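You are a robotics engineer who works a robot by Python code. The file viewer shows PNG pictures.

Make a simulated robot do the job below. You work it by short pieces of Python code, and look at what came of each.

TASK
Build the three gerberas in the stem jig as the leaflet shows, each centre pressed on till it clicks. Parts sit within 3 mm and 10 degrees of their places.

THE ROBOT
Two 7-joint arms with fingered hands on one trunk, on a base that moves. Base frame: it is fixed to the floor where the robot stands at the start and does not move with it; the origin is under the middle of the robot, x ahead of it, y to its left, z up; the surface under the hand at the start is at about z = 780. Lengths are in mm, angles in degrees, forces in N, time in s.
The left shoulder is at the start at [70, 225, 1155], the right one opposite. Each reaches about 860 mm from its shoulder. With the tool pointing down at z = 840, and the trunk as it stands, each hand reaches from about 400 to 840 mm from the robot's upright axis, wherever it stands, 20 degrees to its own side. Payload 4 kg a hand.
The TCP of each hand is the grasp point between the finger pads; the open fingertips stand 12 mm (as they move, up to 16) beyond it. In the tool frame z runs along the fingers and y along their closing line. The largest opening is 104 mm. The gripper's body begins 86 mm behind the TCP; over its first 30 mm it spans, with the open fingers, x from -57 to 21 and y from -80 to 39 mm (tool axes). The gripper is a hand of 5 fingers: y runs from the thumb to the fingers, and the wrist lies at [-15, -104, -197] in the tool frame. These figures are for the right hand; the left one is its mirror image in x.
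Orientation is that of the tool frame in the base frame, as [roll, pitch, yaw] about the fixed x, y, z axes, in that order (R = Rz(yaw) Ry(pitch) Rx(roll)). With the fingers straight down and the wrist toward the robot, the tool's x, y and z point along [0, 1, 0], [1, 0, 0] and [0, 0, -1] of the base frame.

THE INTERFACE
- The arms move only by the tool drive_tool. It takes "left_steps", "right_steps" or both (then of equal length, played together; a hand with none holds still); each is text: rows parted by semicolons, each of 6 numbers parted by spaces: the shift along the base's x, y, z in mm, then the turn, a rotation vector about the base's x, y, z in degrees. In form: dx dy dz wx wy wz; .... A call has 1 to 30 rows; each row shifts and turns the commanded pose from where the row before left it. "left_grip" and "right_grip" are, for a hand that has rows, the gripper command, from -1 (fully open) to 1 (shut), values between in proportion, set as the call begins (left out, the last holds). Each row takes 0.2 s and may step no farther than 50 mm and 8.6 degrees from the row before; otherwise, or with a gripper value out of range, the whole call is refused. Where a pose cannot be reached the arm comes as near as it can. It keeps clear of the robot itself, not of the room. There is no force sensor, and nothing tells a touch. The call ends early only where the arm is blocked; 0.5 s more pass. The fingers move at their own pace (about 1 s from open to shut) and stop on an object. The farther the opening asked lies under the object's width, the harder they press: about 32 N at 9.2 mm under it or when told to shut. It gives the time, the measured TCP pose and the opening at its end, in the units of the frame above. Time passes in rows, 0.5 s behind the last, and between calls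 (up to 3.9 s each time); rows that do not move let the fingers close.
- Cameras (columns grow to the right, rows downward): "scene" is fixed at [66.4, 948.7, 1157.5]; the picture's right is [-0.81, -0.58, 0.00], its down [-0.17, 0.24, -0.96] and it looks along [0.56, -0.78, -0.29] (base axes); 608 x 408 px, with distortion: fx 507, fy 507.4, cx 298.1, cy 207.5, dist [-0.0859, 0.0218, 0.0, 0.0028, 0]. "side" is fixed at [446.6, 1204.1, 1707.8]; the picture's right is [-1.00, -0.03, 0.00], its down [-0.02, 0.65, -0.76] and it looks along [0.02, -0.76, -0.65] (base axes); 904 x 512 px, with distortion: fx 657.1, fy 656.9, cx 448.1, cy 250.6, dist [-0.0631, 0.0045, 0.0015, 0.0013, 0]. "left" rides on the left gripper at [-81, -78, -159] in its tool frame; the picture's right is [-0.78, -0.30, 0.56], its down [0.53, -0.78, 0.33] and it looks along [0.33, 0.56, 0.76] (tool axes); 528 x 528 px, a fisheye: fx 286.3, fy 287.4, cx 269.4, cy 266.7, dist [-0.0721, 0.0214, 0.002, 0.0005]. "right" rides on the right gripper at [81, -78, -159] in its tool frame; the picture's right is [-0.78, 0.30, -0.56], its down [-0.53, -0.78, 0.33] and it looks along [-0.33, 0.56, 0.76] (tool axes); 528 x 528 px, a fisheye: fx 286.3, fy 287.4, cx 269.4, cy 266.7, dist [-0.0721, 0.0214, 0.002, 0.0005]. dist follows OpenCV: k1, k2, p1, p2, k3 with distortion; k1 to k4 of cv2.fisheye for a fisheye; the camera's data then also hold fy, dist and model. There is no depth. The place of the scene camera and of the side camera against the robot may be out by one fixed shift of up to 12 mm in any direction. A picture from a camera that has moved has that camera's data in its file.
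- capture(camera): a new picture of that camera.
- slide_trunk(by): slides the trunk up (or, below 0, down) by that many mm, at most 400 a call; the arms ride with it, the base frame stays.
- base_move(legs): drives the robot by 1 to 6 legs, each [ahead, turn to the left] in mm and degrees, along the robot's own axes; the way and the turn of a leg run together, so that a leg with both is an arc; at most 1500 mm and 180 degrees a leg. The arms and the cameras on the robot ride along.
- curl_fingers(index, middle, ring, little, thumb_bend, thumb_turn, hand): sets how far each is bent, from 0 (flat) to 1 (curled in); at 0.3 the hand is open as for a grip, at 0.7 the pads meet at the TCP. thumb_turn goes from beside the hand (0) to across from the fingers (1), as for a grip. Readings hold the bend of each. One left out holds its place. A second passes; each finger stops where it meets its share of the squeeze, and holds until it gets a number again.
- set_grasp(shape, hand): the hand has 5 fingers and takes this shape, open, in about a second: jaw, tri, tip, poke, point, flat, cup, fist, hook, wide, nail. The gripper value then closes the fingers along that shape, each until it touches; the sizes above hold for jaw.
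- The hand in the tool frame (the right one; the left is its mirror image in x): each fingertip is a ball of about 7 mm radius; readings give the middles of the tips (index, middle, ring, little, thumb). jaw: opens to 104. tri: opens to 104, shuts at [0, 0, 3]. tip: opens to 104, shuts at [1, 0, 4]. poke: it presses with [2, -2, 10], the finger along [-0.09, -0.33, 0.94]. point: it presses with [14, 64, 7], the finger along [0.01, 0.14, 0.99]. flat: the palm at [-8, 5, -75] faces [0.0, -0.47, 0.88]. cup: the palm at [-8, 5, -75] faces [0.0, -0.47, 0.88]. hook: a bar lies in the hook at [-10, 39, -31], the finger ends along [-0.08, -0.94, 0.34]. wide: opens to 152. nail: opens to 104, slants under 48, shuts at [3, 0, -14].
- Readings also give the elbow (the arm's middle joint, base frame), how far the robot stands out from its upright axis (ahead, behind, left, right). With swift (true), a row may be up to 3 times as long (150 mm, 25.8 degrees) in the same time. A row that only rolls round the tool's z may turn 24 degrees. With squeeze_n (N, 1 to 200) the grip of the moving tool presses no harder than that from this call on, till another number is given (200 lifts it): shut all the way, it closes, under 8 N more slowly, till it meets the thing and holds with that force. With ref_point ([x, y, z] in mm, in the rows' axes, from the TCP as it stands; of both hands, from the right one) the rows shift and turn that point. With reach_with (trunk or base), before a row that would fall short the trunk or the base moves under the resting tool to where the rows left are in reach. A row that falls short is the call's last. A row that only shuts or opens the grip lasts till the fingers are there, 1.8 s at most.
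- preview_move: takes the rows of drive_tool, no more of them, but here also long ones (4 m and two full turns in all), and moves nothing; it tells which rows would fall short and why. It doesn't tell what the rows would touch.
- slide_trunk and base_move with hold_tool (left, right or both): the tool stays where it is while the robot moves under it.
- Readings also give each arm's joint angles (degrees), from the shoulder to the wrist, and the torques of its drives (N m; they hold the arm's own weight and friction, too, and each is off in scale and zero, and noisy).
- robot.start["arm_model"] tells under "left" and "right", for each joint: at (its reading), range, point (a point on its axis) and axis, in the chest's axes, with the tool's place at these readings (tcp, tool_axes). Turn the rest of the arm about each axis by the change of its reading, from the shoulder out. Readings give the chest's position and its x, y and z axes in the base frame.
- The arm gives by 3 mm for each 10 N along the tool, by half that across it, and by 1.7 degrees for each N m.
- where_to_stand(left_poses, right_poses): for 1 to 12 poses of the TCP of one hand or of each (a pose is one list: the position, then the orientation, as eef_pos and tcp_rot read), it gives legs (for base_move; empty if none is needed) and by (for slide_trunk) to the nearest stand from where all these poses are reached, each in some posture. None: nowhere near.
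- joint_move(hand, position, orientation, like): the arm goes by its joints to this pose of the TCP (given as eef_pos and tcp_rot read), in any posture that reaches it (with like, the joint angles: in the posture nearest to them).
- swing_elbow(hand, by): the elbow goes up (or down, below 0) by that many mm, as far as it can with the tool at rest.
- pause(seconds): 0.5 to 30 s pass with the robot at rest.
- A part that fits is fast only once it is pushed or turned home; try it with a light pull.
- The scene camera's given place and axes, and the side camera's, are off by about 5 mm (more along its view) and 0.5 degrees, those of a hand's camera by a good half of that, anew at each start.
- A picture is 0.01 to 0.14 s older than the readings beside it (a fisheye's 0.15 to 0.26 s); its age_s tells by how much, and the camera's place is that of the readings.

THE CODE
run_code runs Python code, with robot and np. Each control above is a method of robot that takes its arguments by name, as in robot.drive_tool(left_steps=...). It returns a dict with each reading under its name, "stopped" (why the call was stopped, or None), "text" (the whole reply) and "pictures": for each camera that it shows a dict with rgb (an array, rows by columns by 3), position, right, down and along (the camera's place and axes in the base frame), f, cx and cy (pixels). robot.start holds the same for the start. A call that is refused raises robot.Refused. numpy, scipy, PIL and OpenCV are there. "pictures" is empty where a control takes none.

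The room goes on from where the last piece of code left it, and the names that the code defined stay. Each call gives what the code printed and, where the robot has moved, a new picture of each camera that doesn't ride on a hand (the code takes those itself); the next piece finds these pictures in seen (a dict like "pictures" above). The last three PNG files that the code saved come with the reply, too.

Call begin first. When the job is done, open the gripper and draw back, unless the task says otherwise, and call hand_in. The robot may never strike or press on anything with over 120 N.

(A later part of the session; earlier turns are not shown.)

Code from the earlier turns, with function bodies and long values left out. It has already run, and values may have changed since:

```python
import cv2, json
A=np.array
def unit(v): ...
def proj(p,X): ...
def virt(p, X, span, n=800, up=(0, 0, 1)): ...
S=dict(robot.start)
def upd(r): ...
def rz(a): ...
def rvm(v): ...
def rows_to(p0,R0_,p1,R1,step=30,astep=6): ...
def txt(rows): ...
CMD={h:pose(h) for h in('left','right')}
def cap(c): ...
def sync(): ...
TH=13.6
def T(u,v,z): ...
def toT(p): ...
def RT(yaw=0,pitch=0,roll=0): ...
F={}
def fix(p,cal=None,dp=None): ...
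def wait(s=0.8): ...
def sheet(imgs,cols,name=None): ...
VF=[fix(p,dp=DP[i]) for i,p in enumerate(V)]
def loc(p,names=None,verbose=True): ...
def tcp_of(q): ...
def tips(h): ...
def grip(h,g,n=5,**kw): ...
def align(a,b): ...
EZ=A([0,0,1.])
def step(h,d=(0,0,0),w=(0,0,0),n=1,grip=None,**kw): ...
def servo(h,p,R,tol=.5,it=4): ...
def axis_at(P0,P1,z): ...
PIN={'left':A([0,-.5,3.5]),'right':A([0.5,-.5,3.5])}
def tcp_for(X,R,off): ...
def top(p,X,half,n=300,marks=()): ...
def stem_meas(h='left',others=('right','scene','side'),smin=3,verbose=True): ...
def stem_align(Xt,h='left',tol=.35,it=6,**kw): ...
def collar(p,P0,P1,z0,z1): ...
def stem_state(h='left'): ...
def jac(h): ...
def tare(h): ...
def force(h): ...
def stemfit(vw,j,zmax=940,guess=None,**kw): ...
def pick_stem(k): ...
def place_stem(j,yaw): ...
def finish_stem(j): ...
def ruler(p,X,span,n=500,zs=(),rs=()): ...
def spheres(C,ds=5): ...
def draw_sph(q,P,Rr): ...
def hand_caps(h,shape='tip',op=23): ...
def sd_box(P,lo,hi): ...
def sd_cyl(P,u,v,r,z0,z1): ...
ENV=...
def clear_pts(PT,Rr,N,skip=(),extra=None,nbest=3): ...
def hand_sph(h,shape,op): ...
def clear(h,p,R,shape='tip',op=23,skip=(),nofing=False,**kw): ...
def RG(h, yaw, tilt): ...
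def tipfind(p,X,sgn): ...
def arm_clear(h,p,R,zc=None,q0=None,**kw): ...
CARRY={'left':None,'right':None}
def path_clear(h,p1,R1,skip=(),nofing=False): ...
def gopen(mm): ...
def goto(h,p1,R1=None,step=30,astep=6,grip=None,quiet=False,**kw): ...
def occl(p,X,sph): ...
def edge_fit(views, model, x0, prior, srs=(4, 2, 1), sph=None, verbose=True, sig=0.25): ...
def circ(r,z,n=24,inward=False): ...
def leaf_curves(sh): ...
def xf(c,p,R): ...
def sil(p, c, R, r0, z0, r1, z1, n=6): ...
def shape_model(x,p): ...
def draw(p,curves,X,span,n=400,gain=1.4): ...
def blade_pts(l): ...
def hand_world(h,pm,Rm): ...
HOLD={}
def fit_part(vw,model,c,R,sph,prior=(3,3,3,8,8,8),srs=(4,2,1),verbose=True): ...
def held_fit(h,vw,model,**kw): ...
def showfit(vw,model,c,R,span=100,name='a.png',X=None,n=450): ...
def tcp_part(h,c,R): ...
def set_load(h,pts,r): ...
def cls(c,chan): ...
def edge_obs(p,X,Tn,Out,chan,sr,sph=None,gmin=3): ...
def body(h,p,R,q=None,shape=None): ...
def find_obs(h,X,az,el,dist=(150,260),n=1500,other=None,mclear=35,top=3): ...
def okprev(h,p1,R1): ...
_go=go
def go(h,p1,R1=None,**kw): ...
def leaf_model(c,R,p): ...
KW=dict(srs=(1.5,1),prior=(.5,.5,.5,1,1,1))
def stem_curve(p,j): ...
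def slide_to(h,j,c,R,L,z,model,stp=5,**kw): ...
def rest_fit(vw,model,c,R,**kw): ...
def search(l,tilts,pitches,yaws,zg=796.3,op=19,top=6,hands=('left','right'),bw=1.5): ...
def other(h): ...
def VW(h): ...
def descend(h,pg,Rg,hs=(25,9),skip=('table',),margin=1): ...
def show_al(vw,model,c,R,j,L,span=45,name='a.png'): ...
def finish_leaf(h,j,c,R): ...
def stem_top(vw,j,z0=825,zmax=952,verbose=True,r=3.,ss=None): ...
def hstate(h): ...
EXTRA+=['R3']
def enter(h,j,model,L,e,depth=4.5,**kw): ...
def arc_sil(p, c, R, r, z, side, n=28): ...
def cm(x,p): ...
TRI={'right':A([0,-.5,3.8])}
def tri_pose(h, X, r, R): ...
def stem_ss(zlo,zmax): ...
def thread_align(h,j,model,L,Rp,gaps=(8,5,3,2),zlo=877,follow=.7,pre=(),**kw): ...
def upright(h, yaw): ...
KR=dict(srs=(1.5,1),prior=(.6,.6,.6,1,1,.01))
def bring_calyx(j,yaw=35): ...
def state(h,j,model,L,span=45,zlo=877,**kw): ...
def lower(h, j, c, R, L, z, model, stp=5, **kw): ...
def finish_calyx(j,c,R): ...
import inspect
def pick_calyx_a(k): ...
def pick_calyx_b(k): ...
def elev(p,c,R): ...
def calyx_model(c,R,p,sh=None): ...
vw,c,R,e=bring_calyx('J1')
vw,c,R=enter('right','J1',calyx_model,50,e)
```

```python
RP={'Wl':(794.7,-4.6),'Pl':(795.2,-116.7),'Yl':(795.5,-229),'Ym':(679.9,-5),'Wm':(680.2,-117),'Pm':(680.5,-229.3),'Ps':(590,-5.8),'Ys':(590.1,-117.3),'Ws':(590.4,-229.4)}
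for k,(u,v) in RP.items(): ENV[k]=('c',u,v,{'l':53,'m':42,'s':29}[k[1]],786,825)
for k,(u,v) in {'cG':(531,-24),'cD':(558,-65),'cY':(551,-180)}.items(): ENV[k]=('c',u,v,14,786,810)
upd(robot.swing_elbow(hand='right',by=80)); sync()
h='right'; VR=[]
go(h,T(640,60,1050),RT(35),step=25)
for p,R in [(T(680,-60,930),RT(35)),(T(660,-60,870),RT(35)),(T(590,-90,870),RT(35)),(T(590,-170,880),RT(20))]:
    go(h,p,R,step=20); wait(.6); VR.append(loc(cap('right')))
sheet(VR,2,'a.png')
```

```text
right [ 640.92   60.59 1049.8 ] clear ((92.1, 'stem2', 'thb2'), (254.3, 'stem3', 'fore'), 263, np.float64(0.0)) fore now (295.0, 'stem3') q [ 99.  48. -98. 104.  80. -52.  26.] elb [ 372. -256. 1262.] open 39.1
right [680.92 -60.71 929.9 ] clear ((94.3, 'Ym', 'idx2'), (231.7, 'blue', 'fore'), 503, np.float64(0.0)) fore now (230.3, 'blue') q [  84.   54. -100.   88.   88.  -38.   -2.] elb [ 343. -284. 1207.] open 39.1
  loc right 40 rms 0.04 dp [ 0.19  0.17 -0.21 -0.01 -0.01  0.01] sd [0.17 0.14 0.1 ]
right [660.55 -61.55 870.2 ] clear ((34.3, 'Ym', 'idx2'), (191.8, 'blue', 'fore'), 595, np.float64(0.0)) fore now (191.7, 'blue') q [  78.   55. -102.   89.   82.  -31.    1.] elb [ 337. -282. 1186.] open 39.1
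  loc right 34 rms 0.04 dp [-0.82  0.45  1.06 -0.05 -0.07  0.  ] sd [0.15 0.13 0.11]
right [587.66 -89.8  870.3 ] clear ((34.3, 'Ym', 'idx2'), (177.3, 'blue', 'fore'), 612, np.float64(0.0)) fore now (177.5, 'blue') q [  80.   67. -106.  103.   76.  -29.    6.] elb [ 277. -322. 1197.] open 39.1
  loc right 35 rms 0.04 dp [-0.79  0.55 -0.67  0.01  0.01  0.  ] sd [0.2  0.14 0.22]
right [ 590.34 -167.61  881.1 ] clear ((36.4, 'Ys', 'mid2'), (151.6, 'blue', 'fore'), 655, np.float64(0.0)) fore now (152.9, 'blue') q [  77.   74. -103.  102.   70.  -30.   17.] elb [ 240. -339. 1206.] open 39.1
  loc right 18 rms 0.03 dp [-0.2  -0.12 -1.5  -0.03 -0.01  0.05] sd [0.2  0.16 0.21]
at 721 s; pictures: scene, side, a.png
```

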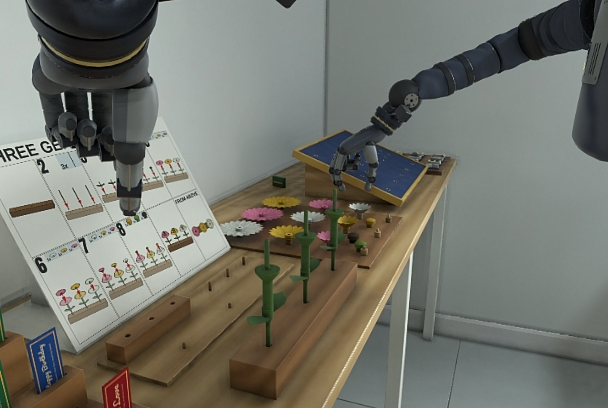

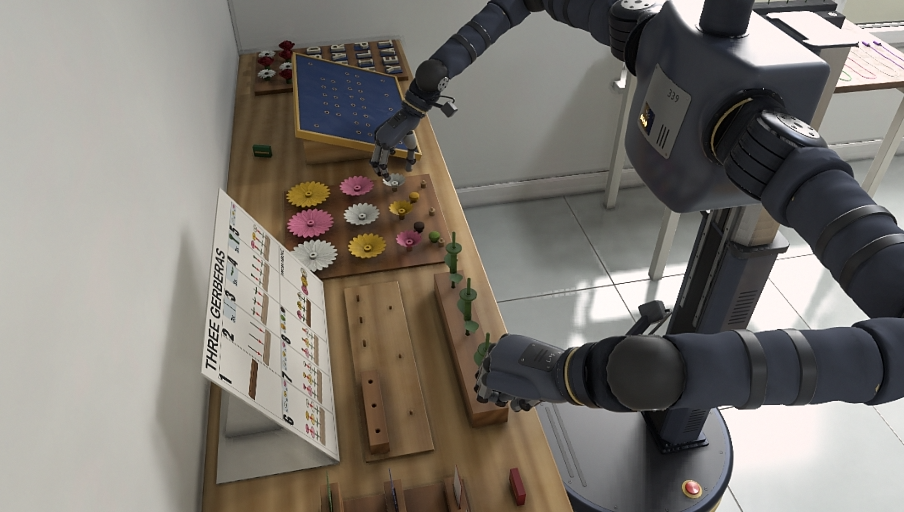

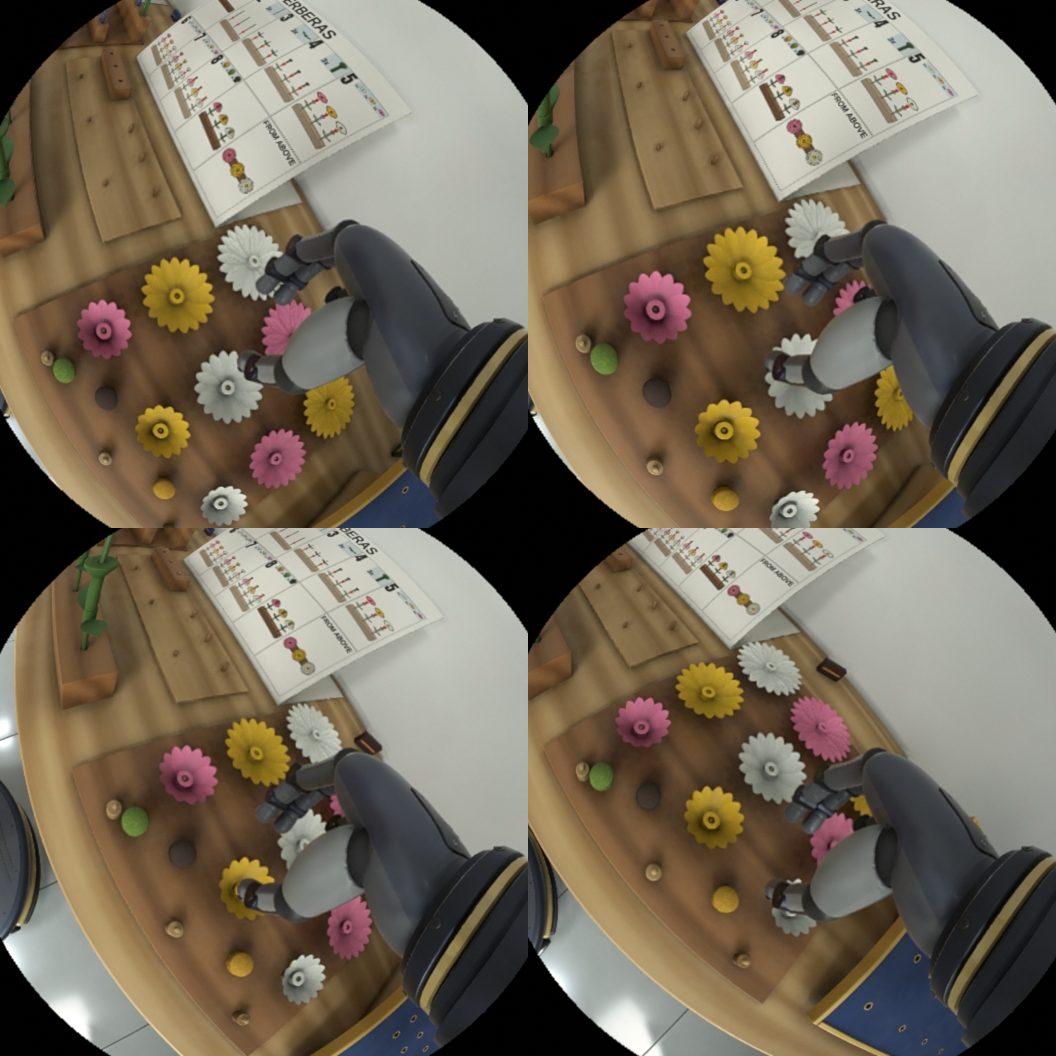

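```python
sc=fix(cap('scene')); sd=fix(cap('side'))
def RC(k,z=807): return T(*RP[k],z)
ims=[]
for k in ('Wl','Ym','Ps'):
    for p in (sc,sd,VR[1],VR[3]):
        ims.append(draw(p,[],RC(k,803),120 if k[1]=='l' else 95 if k[1]=='m' else 70,450,gain=1.0 if k[0]=='W' else 1.2))
sheet(ims,4,'a.png')
print([toT(p['position']) for p in VR])
```

```text
[array([ 568.4 ,  -38.48, 1089.42]), array([ 547.83,  -37.44, 1030.59]), array([ 477.05,  -67.38, 1030.9 ]), array([ 487.77, -118.72, 1040.58])]
at 721 s; pictures: a.png
```

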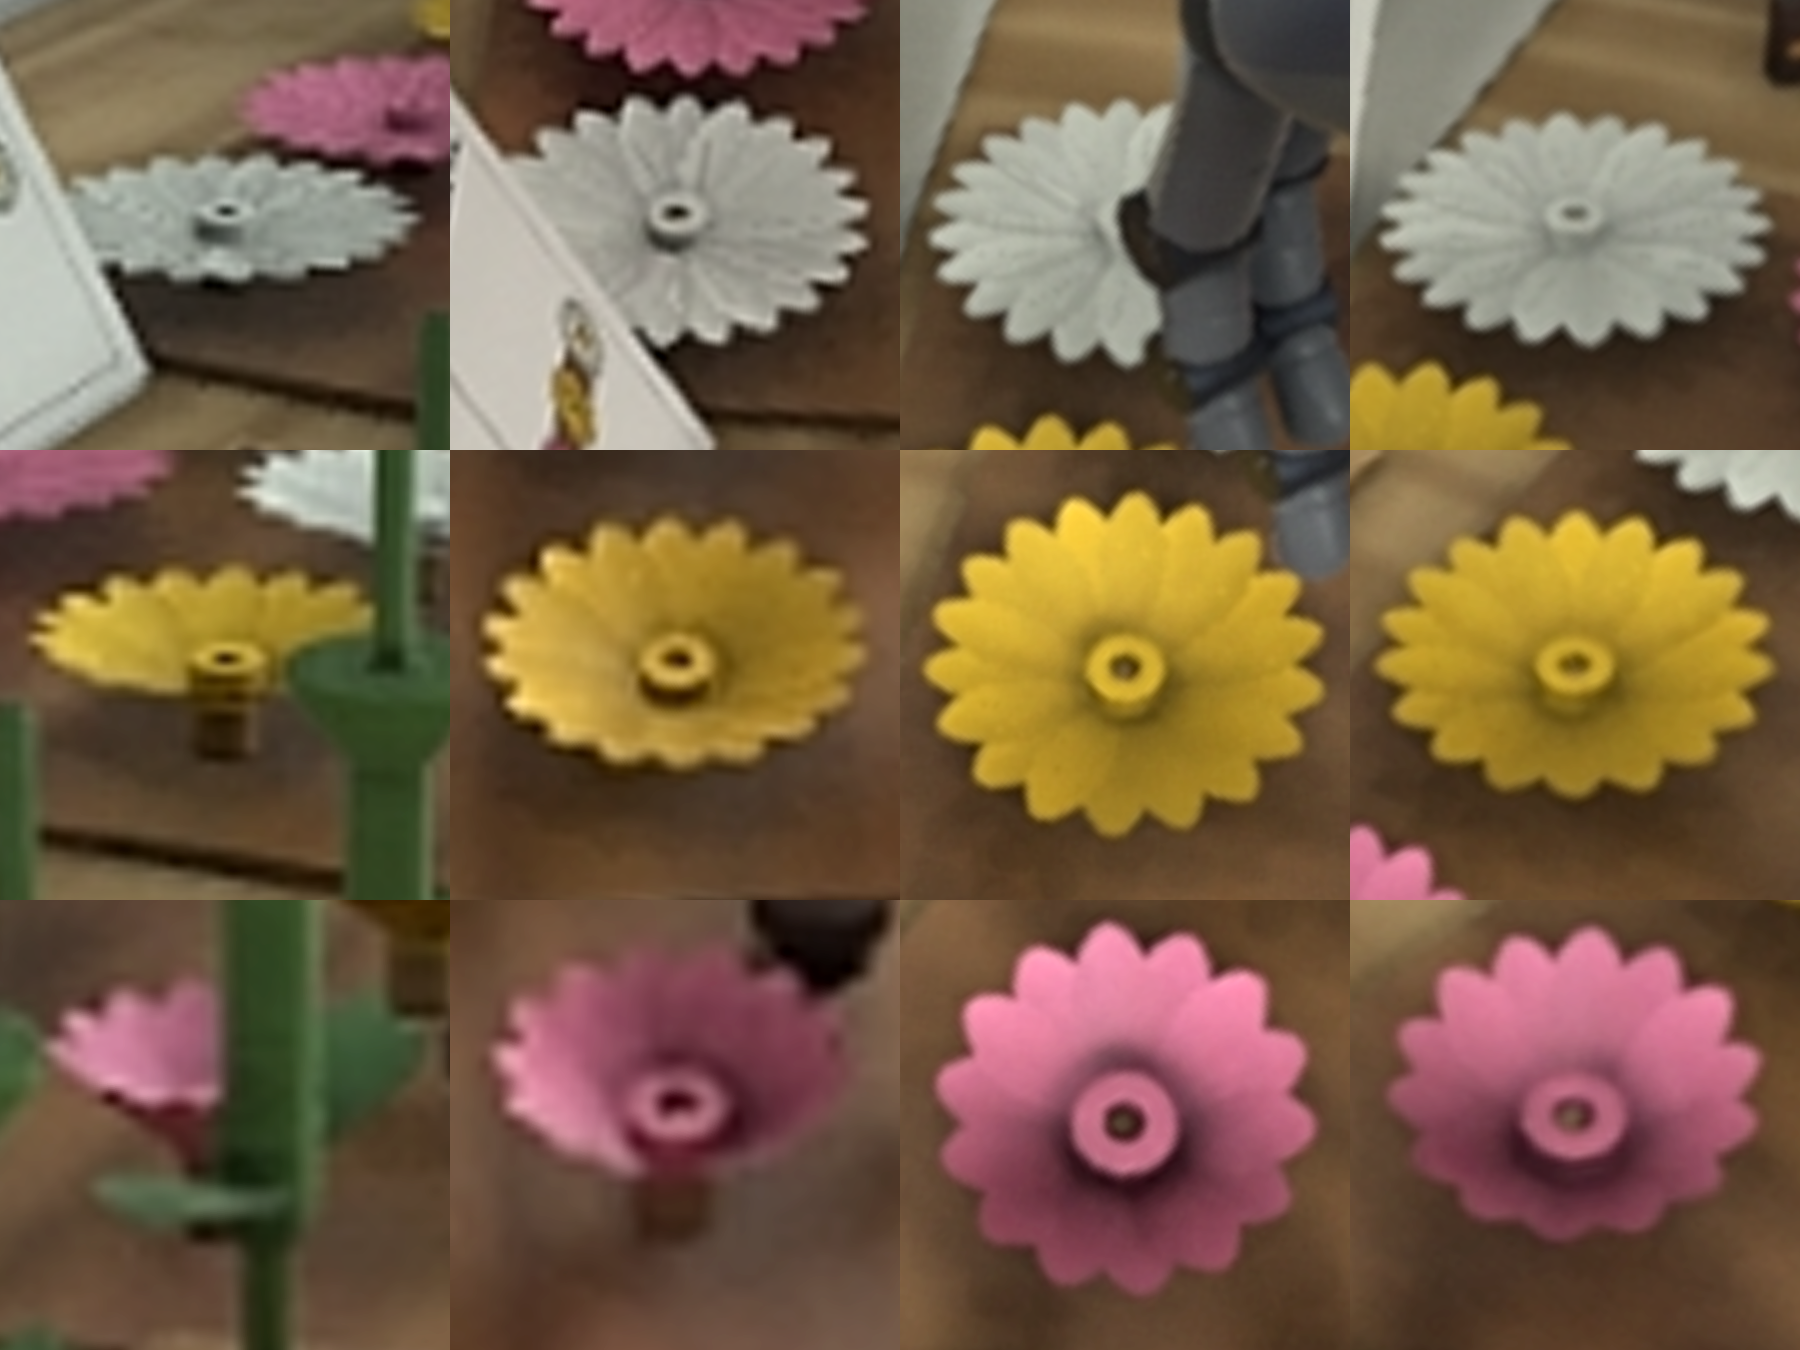

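```python
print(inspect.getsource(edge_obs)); 
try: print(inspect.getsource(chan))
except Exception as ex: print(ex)
def unwrap(p,c,z0,z1,r1,n=1440,m=200,rmax=60):
    th=np.linspace(0,2*np.pi,n,endpoint=False); r=np.linspace(rmax,0,m)
    z=z0+(z1-z0)*np.clip((r-8)/(r1-8),0,2)
    P=c*[1,1,0]+np.stack([r[:,None]*np.cos(th),r[:,None]*np.sin(th),z[:,None]+0*th],-1)
    mm=proj(p,P).astype(np.float32); return cv2.remap(p['rgb'],mm[...,0],mm[...,1],cv2.INTER_CUBIC)
sheet([unwrap(VF[21],RC('Wl'),800,806,52),unwrap(VR[3],RC('Wl'),800,806,52),unwrap(VR[1],RC('Ym'),800,810,42),unwrap(VR[3],RC('Ym'),800,810,42),unwrap(VR[1],RC('Ps'),800,814,29),unwrap(VR[3],RC('Ps'),800,814,29)],1,'a.png')
```

```text
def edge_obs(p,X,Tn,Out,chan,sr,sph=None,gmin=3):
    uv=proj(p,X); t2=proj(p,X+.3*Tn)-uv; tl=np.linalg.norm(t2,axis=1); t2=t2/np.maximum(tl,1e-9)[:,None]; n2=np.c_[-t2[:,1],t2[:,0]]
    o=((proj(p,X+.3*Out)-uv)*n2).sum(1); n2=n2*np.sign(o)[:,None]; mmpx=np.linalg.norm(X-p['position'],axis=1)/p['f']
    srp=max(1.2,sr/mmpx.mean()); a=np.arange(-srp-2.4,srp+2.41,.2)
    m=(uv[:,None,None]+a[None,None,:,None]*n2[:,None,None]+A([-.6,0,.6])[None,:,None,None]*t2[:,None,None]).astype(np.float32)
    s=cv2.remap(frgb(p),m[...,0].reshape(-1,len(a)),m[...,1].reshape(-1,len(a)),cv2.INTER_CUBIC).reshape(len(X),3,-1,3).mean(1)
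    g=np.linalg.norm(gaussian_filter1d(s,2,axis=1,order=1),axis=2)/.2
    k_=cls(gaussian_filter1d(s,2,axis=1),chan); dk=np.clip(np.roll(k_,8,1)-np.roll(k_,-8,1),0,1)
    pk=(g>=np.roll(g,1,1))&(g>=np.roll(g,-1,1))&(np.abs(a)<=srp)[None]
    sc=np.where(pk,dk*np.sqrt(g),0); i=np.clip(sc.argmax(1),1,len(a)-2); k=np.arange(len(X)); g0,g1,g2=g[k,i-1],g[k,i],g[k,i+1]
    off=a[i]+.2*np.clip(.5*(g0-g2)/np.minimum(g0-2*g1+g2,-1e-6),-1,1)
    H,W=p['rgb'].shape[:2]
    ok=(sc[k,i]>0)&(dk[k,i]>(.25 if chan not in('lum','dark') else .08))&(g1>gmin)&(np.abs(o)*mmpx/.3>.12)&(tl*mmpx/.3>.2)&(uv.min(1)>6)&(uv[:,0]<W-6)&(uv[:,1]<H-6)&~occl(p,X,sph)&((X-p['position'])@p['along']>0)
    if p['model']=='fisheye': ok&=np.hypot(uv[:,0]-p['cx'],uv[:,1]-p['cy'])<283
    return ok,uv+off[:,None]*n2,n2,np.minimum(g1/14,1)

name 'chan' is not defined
at 721 s; pictures: a.png
```

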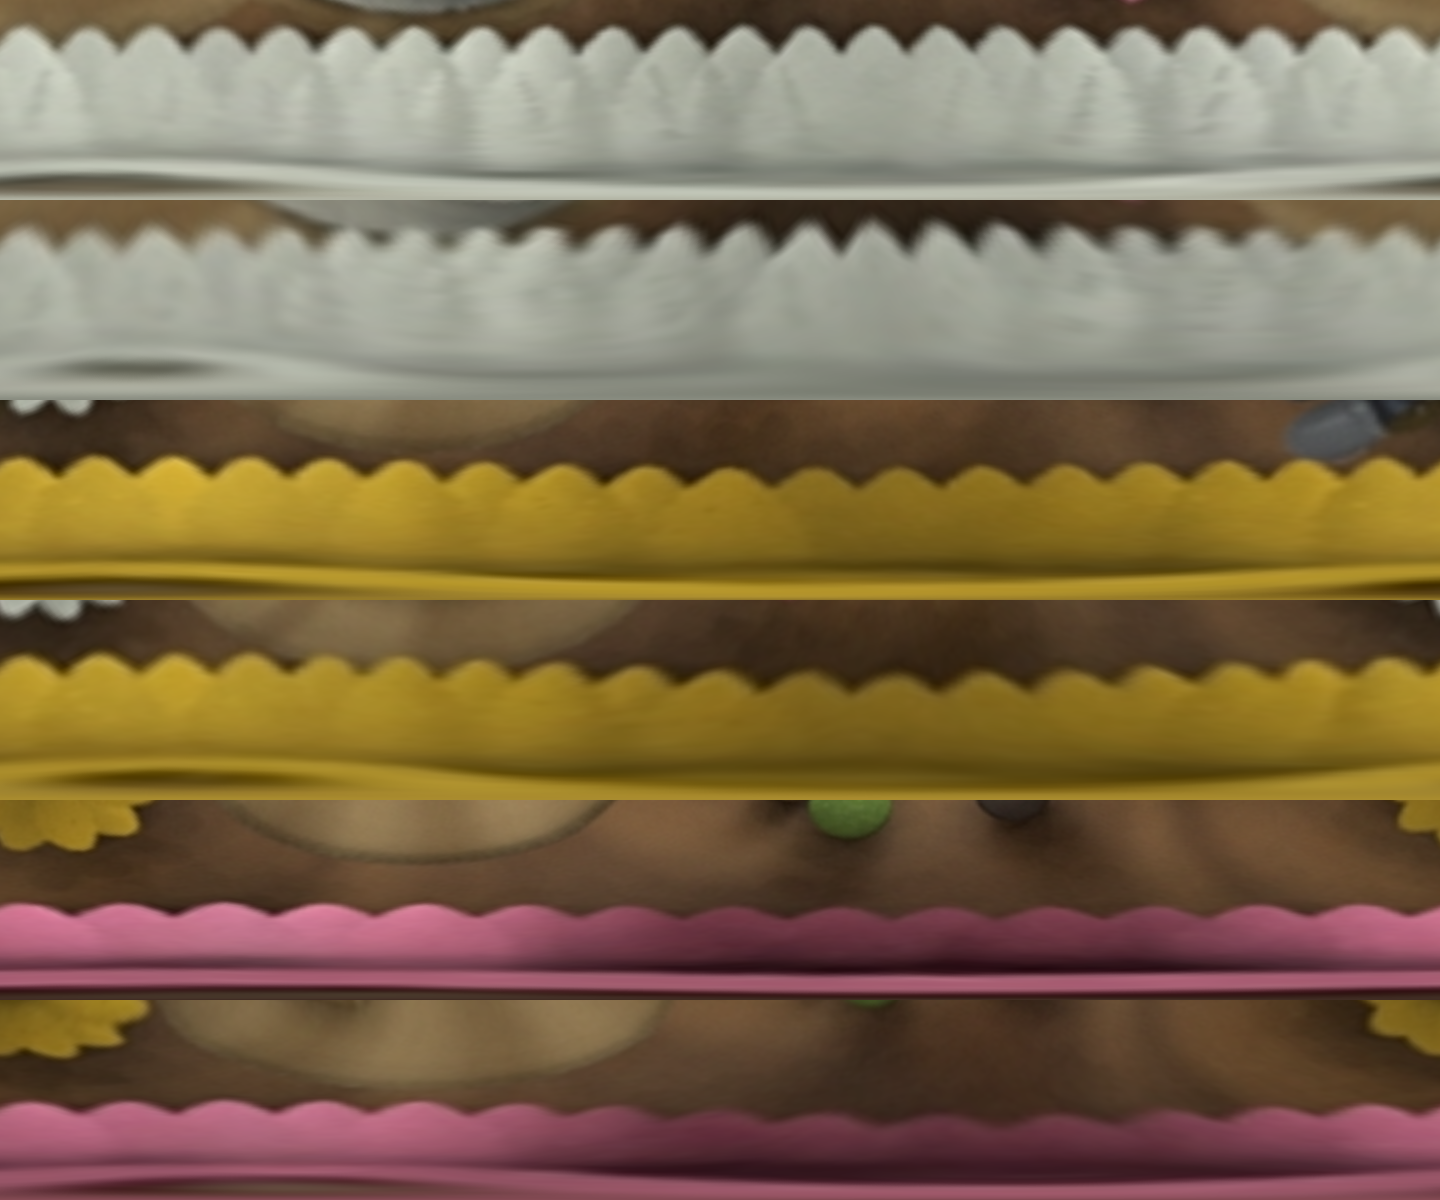

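```python
NP={'l':22,'m':18,'s':14}; COL={'W':'white','P':'pink','Y':'yellow'}
RSH={'l':[52,-1.,6.5,8.],'m':[41.5,6,5,8.],'s':[28.5,8,3.3,8.]}   # tip radius, tip z over hub top, notch depth, hub radius
def ring_curves(sz,sh):
    Rt,zt,dn,rh=sh; N=NP[sz]; t=A([-.7,-.4,0,.4,.7]); k=np.arange(N)[:,None]
    def P(t):
        th=(k+t/2)*2*np.pi/N; r=Rt-dn*np.abs(t)**1.7+0*th; z=zt-(zt+7.5)/(Rt-8)*(Rt-r)
        return np.stack([r*np.cos(th),r*np.sin(th),z],-1).reshape(-1,3)
    X=P(t); Tn=P(t+.02)-P(t-.02); Tn/=np.linalg.norm(Tn,axis=1)[:,None]; Out=np.c_[Tn[:,1],-Tn[:,0],0*Tn[:,0]]; Out/=np.linalg.norm(Out,axis=1)[:,None]
    return X,Tn,Out
def ring_model_(k,c,R,p,sh=None):
    sh=RSH[k[1]] if sh is None else sh; el=elev(p,c,R); X,Tn,Out=xf(ring_curves(k[1],sh),c,R)
    slope=np.arctan((sh[1]+7.5)/(sh[0]-8))
    if np.arcsin(np.clip(el,-1,1))<slope+.15:
        v=p['elc'][0]-p['position']; v=unit(v*[1,1,0]); Out=Out*(((X-c)@v)/sh[0]>-.2)[:,None]
    o=[(X,Tn,Out,COL[k[0]],1)]
    if el>.55: o+=[xf(circ(3.5,0,16,True),c,R)+('lum',.4)]
    return o
def RM(k): return lambda c,R,p: ring_model_(k,c,R,p)
def ring_phase(p,k,c):
    sh=RSH[k[1]]; N=NP[k[1]]; th=np.linspace(0,2*np.pi,720,endpoint=False); r=sh[0]-sh[2]*.4
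    P=c+np.c_[r*np.cos(th),r*np.sin(th),sh[1]-.6+0*th]; mm=proj(p,P).astype(np.float32)[None]
    s=cv2.remap(p['rgb'],mm[...,0],mm[...,1],cv2.INTER_CUBIC)[0].astype(float).sum(1); z=(s*np.exp(1j*N*th)).mean()
    return z
old=[VF[i] for i in (19,20,21,22)]
def vsph(p):
    return hand_world('right',*tcp_of(p)) if p['cam']=='right' else None
RF={}
for k in RP:
    c=RC(k); vs=old+VR+[sc,sd]; z=sum(ring_phase(p,k,c) for p in old+VR); y0=np.degrees(np.angle(z))/NP[k[1]]
    R=rz(y0); sh0=A(RSH[k[1]],float)
    x,O=edge_fit(vs,lambda x,p:ring_model_(k,c+x[:3],rvm(x[3:6])@R,p,sh0+np.r_[x[6:],0]),np.zeros(9),A([2,2,.3,1,1,2,2,3,1.]),srs=(3,2,1,1),verbose=False)
    RF[k]=(c+x[:3],rvm(x[3:6])@R); print(k,toT(RF[k][0]),'tilt',toT(x[3:6])[:2],'yaw-TH',round((y0+x[5]-TH+180/NP[k[1]])%(360/NP[k[1]])-180/NP[k[1]],1),'shape',sh0[:3]+x[6:],[int(o[0][0].sum()) for o in O])
```

```text
Wl [794.81  -4.57 807.01] tilt [ 0.14 -0.14] yaw-TH -8.0 shape [51.79 -1.27  7.95] [109, 110, 110, 110, 94, 73, 82, 102, 71, 79]
Pl [ 795.15 -116.6   806.99] tilt [-0.05 -0.07] yaw-TH -8.0 shape [51.68 -1.43  7.77] [90, 96, 104, 28, 42, 31, 11, 97, 83, 90]
Yl [ 795.42 -228.95  806.85] tilt [ 0.16 -0.13] yaw-TH -7.7 shape [51.43 -1.56  7.35] [61, 34, 16, 0, 52, 19, 0, 0, 36, 33]
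Ym [679.8   -4.99 806.77] tilt [ 0.16 -0.15] yaw-TH -9.8 shape [40.83  6.37  6.18] [65, 76, 83, 82, 79, 87, 85, 77, 21, 30]
Wm [ 680.16 -117.08  806.72] tilt [ 0.09 -0.16] yaw-TH -9.8 shape [40.93  6.17  6.15] [89, 82, 86, 67, 76, 64, 32, 81, 45, 88]
Pm [ 680.4  -229.16  806.84] tilt [-0.03 -0.14] yaw-TH -9.8 shape [40.7  5.8  6.1] [81, 26, 46, 60, 89, 89, 75, 29, 34, 82]
Ps [589.89  -5.87 806.47] tilt [ 0.09 -0.01] yaw-TH -9.1 shape [27.89 10.52  3.96] [70, 70, 70, 70, 70, 70, 70, 70, 17, 36]
Ys [ 590.03 -117.31  806.71] tilt [ 0.11 -0.13] yaw-TH -12.7 shape [27.87 10.08  3.95] [29, 24, 64, 40, 62, 60, 47, 61, 19, 25]
Ws [ 590.28 -229.3   806.62] tilt [ 0.04 -0.09] yaw-TH -12.7 shape [27.91 10.08  3.85] [0, 8, 70, 70, 58, 20, 39, 38, 33, 28]
at 721 s; pictures: none, as the robot has not moved
```

```python
RSH={'l':[51.7,-1.3,7.8,8.],'m':[40.9,6.2,6.15,8.],'s':[27.9,10.1,3.9,8.]}
for k in RF:
    c,R=RF[k]; RF[k]=(c*[1,1,0]+[0,0,806.9],align(R[:,2],EZ)@R); u,v,_=toT(c); ENV[k]=('c',u,v,RSH[k[1]][0]+.3,786,807.5+max(0,RSH[k[1]][1]))
h='right'; go(h,T(680,-100,950),RT(24.5),step=20)
grip(h,-1,n=6)
upd(robot.curl_fingers(index=.24,middle=.24,thumb_bend=.24,hand='right')); print(S['right_bend'],tips(h).tolist(),S['right_opening'],S['right_shape'])
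for k,yaw in (('Wl',24.5),('Pl',24.5),('Pl',-24.5),('Yl',-24.5),('Yl',-41),('Yl',24.5)):
    rows=rows_to(*CMD[h],RF[k][0]+[0,0,2],RT(yaw),45,8); print(k,yaw,robot.preview_move(right_steps=txt(rows))['text'][:330])
vw=VW(h); pm,Rm=tcp_of(vw[0]); sheet([draw(p,[],pm+[0,0,40],220,450) for p in vw],4,'a.png')
```

```text
right [ 680.55 -101.37  950.8 ] clear ((59.4, 'Ys', 'idx2'), (174.0, 'blue', 'fore'), 612, np.float64(0.0)) fore now (237.8, 'blue') q [ 86.  59. -99.  90.  81. -41.  11.] elb [ 326. -298. 1219.] open 39.1
right open 98.5 bend [0.3, 0.3, 0.95, 0.96, 0.34, 0.97] tips [[8.6, 59.5, 2.9], [-8.3, 59.2, 4.1], [-24.8, -6.9, -54.9], [-35.3, -8.1, -61.7], [-0.1, -60.6, 2.3]]
[0.29, 0.26, 0.95, 0.96, 0.13, 0.97] [[5.9, 62.7, 1.0], [-10.4, 66.0, 2.0], [-24.8, -6.9, -54.9], [-35.3, -8.1, -61.7], [-1.2, -65.6, -1.8]] 112.1 fingers
Wl 24.5 every row is in reach
right fingertips at the last pose, as now bent (base frame): [[818.0, 226.0, 807.0], [832.0, 215.0, 806.0], [784.0, 159.0, 863.0], [790.0, 150.0, 870.0], [723.0, 142.0, 809.0]]
Pl 24.5 every row is in reach
right fingertips at the last pose, as now bent (base frame): [[845.0, 117.0, 807.0], [859.0, 106.0, 806.0], [811.0, 50.0, 863.0], [817.0, 41.0, 870.0], [750.0, 33.0, 809.0]]
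Pl -24.5 every row is in reach
right fingertips at the last pose, as now bent (base frame): [[863.0, 68.0, 807.0], [863.0, 51.0, 806.0], [789.0, 50.0, 863.0], [786.0, 40.0, 870.0], [737.0, 85.0, 809.0]]
Yl -24.5 every row is in reach
right fingertips at the last pose, as now bent (base frame): [[889.0, -40.0, 807.0], [890.0, -58.0, 806.0], [816.0, -58.0, 863.0], [812.0, -69.0, 870.0], [763.0, -24.0, 809.0]]
Yl -41 every row is in reach
right fingertips at the last pose, as now bent (base frame): [[885.0, -58.0, 807.0], [881.0, -75.0, 806.0], [810.0, -54.0, 863.0], [804.0, -63.0, 870.0], [769.0, -6.0, 809.0]]
Yl 24.5 right hand would fall short: row 5 (row 5: the arm is stretched; short by 29.0 mm and 0.0 degrees; the last pose is in reach with the trunk moved by -100.0 mm; with reach_with the robot looks for a place from which the rows are in reach)
right fingertips at the last pose, as now bent (base frame): [[872.0, 8.0, 807.0], [886.0, -
at 727 s; pictures: scene, side, a.png
```

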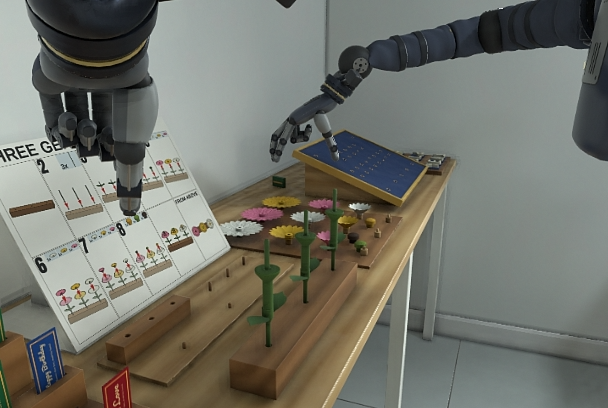

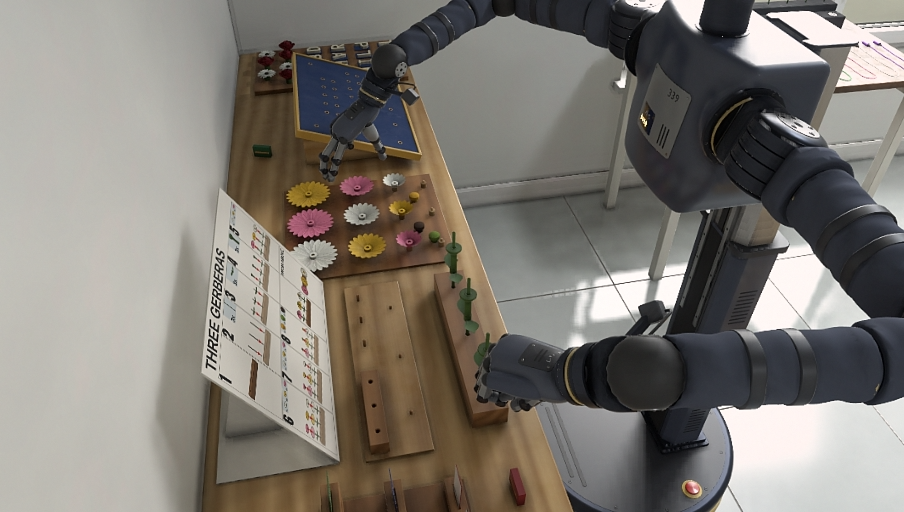

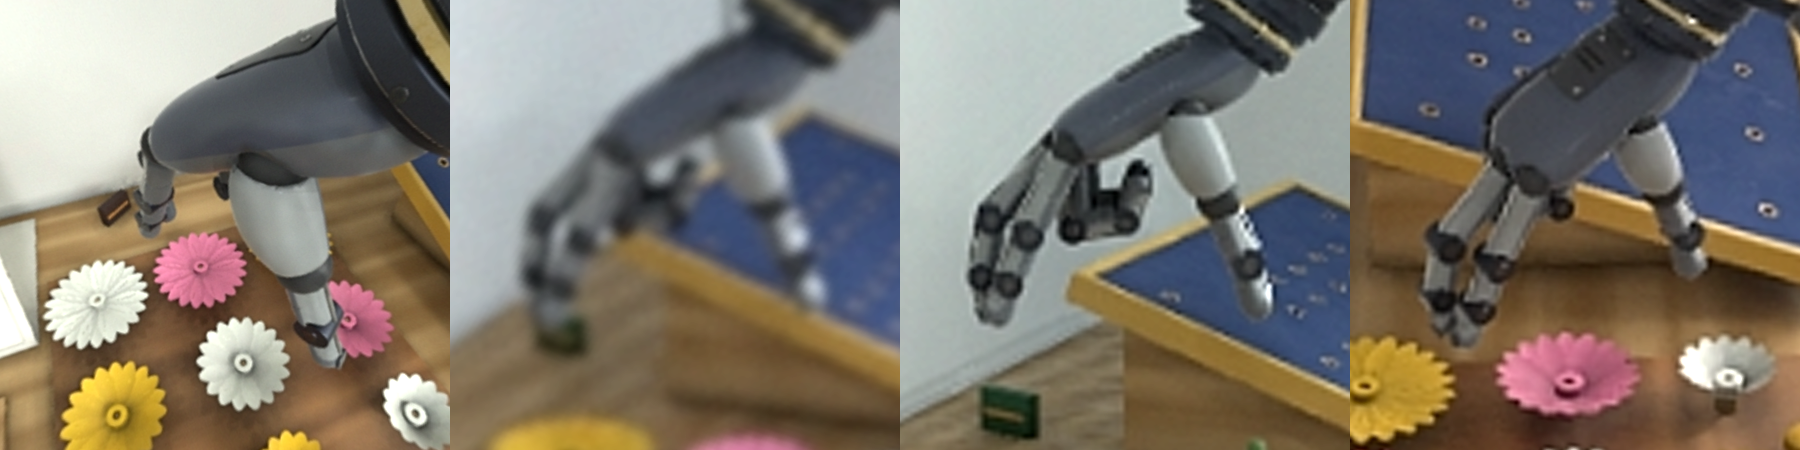

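```python
def open_for(h,sz):
    if sz=='l':
        upd(robot.curl_fingers(index=.235,middle=.25,thumb_bend=.25,hand=h)); print('open',tips(h).tolist())
    else: grip(h,gopen({'m':94,'s':69}[sz]),n=6)
RIMZ={'l':-2.5,'m':4.0,'s':7.5}
def pick_ring_a(k,yaw,h='right'):
    CARRY[h]=None; c,R=RF[k]; Rg=RT(yaw); pg=tri_pose(h,c+[0,0,RIMZ[k[1]]],RSH[k[1]][0],Rg)
    go(h,pg+[0,0,110],Rg,step=25); open_for(h,k[1]); go(h,pg+[0,0,50],Rg,margin=4)
    descend(h,pg,Rg,hs=(20,),skip=('table',k))
    v0=VW(h)
    if k in EXTRA: EXTRA.remove(k)
    pm,Rm=tcp_of(v0[0]); HOLD[h]=(Rm.T@(c-pm),Rm.T@R); print('ring in tool',HOLD[h][0],tips(h).tolist())
    showfit(v0,RM(k),c,R,RSH[k[1]][0]*2+60,name='a.png')
    return v0
grip('right',-1,n=5); print(S['right_shape'])
v0=pick_ring_a('Wl',24.5)
```

```text
right open 102.2 bend [0.31, 0.3, 0.95, 0.96, 0.3, 0.97] tips [[8.8, 57.6, 3.2], [-9.0, 59.2, 3.6], [-24.8, -6.9, -54.9], [-35.3, -8.1, -61.7], [0.0, -61.0, 2.5]]
tri
right [796.79  -4.48 917.4 ] clear ((11.0, 'leaflet6', 'idx1'), (196.9, 'wall', 'fore'), 528, np.float64(0.0)) fore now (197.1, 'wall') q [ 80.  30. -96.  57.  87. -40.   2.] elb [ 430. -179. 1186.] open 102.2
open [[7.5, 66.6, 0.6], [-11.1, 67.6, 3.0], [-24.8, -6.9, -54.9], [-35.3, -8.1, -61.7], [-0.5, -64.1, -0.1]]
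right [793.82  -3.97 857.4 ] clear ((8.1, 'leaflet6', 'idx1'), (178.7, 'leaflet7', 'fore'), 530, np.float64(0.0)) fore now (179.5, 'leaflet7') q [ 75.  28. -97.  51.  89. -34.  -1.] elb [ 426. -161. 1154.] open 114.6
right [793.1  -4.  828.6] clear ((8.0, 'leaflet3', 'idx1'), (166.1, 'leaflet6', 'fore'), 536, np.float64(0.0)) fore now (167.3, 'leaflet6') q [ 72.  25. -95.  46.  90. -32.  -4.] elb [ 427. -152. 1138.] open 114.0
  servo [ 0.38 -0.73 -0.82] [ 0.03 -0.05  0.16] 15
  servo [-0.07  0.17  0.17] [ 0.07 -0.08  0.18] 14
at grasp, off [ 0.44 -0.1  -0.52] force [ 1.75  0.82 -0.93]
ring in tool [ 0.41 -0.47  0.92] [[7.5, 66.6, 0.6], [-11.1, 67.6, 3.0], [-24.8, -6.9, -54.9], [-35.3, -8.1, -61.7], [-0.3, -63.1, -0.6]]
at 739 s; pictures: scene, side, a.png
```

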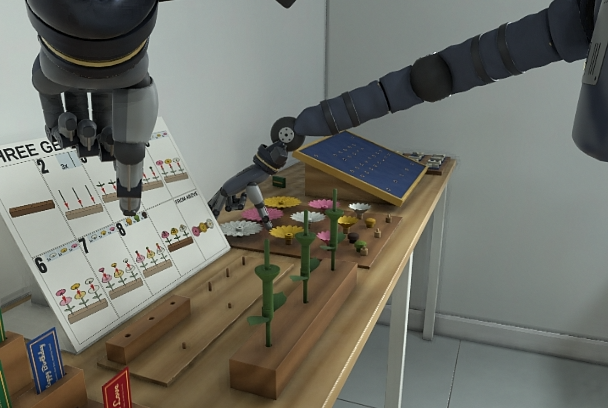

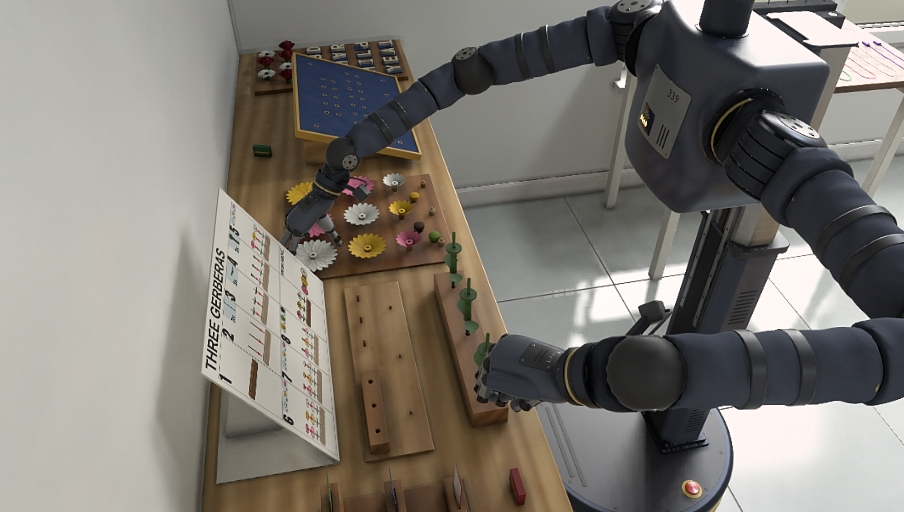

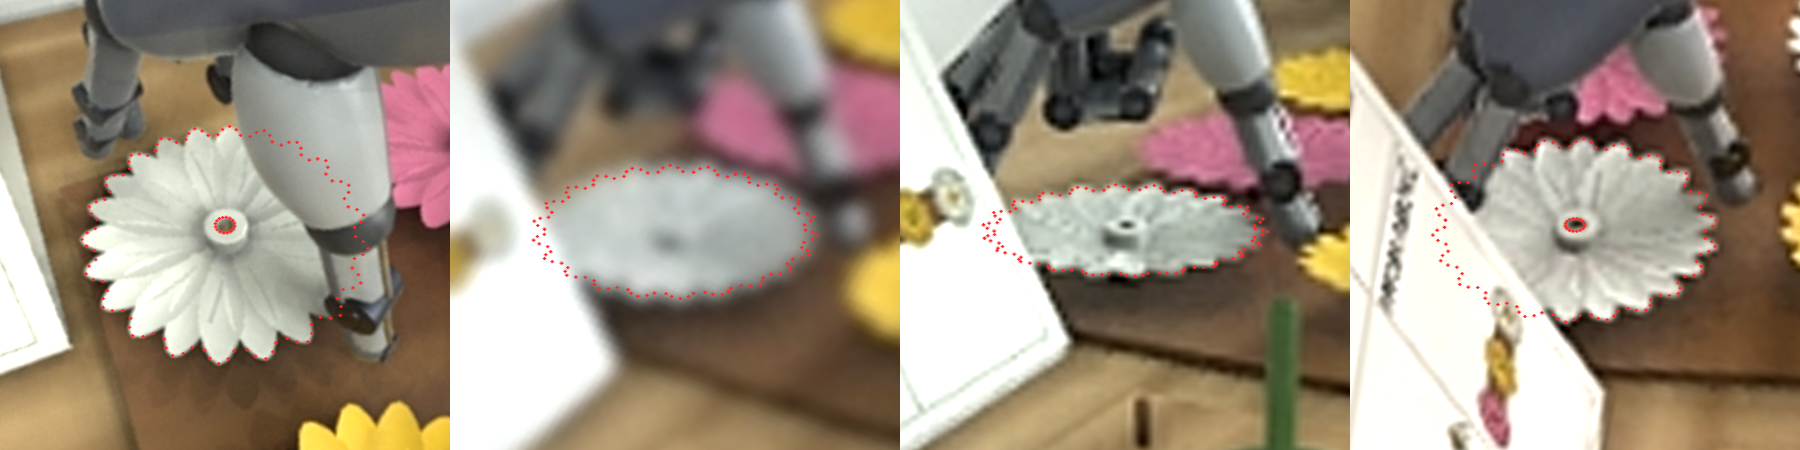

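```python
h='right'; k='Wl'
grip(h,-1,n=3,squeeze_n=5); grip(h,gopen(80),n=6,squeeze_n=5)
vw=VW(h); pm,Rm,c,R=held_fit(h,vw,RM(k),srs=(3,1.5,1),prior=(2,2,2,3,3,3)); showfit(vw,RM(k),c,R,163,name='a.png')
```

```text
right open 97.7 bend [0.3, 0.3, 0.95, 0.96, 0.34, 0.97] tips [[8.7, 57.8, 2.6], [-8.6, 58.4, 3.8], [-24.8, -6.9, -54.9], [-35.3, -8.1, -61.7], [-0.3, -60.0, 1.3]]
right open 95.4 bend [0.32, 0.32, 1.0, 1.0, 0.35, 0.98] tips [[8.5, 56.1, 4.3], [-9.4, 56.0, 4.3], [-24.1, -4.9, -63.9], [-36.0, -5.7, -68.9], [-0.7, -55.3, 3.5]]
  fit right[66, 16] 0.23; left[65] 0.30; scene[68] 0.15; side[67, 16] 0.11; sd [0.07 0.04 0.08 0.11 0.1  0.06]
  part [794.64  -3.84 807.14] rot [-0.44  0.09 -8.46] in tool [ 1.03 -0.1   0.91]
at 742 s; pictures: scene, side, a.png
```

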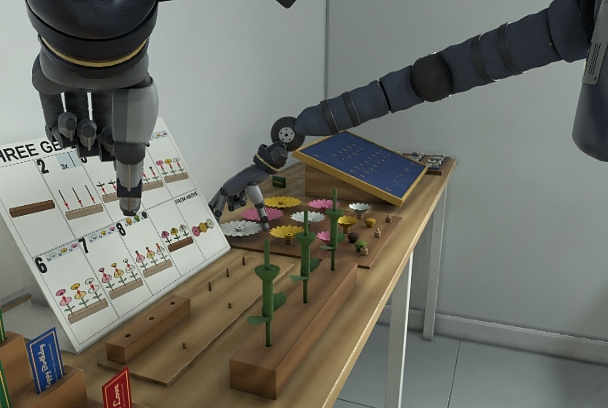

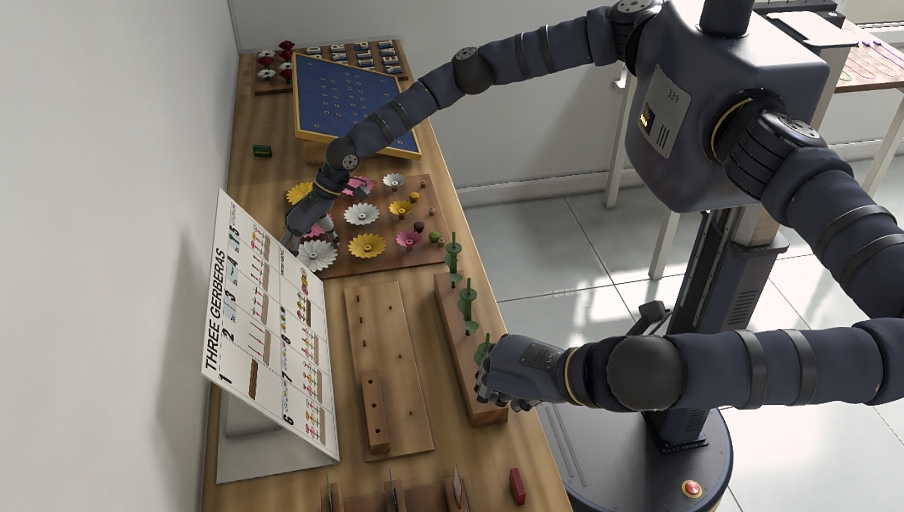

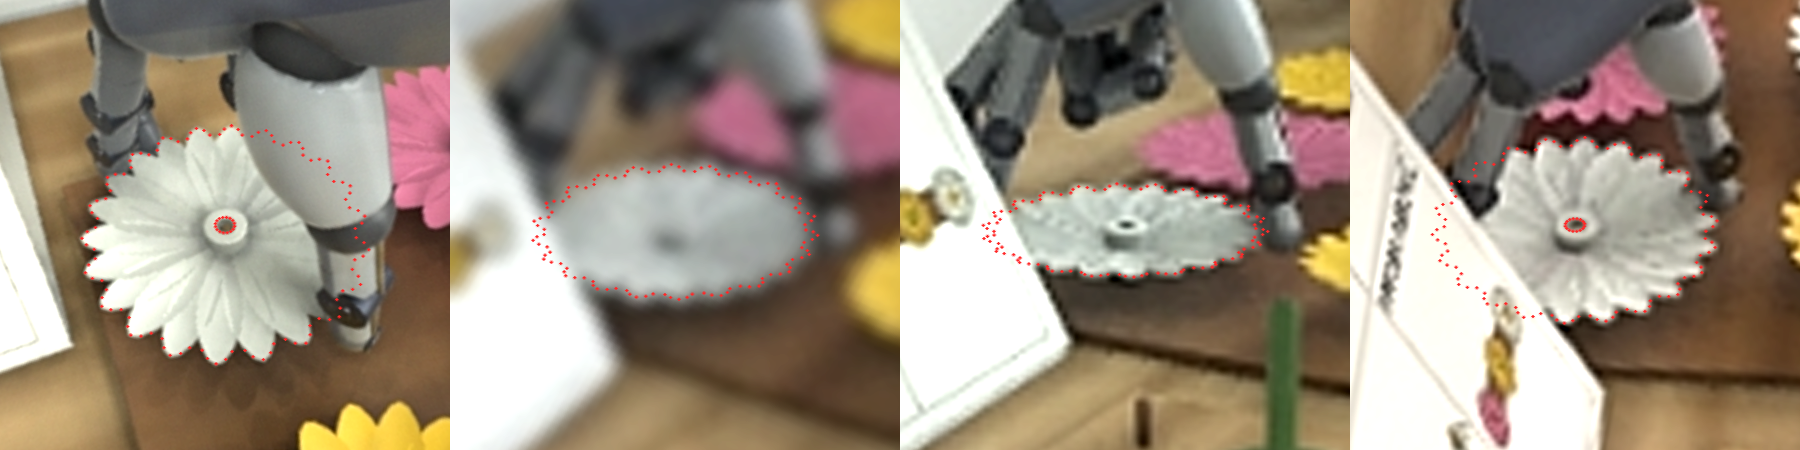

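```python
step(h,(0,0,5),n=4)
vw=VW(h); pm,Rm,c,R=held_fit(h,vw,RM(k),srs=(3,1.5,1),prior=(2,2,3,4,4,3)); showfit(vw,RM(k),c,R,163,name='a.png')
if abs(HOLD[h][0][2]-.9)<1.5:
    step(h,(0,0,8),n=4); step(h,(0,0,20),n=4)
    vw=VW(h); pm,Rm,c,R=held_fit(h,vw,RM(k),srs=(3,1.5,1),prior=(2,2,3,4,4,3)); showfit(vw,RM(k),c,R,163,name='b.png'); print(tips(h).tolist())
```

```text
fit right[66, 16] 0.20; left[62] 0.16; scene[71] 0.11; side[67, 16] 0.09; sd [0.07 0.04 0.07 0.11 0.09 0.06]
  part [794.66  -3.5  811.19] rot [-2.02 -0.7  -8.38] in tool [ 1.07 -0.17  1.42]
  fit right[67, 16] 0.18; left[80] 0.25; scene[82] 0.19; side[74, 16] 0.11; sd [0.07 0.04 0.07 0.1  0.09 0.06]
  part [794.88  -3.61 838.52] rot [-2.12 -0.68 -8.41] in tool [ 1.12 -0.21  1.32]
[[8.5, 56.1, 4.3], [-9.4, 56.0, 4.3], [-24.1, -4.9, -63.9], [-36.4, -7.0, -68.6], [-0.7, -55.3, 3.5]]
at 747 s; pictures: scene, side, a.png, b.png
```

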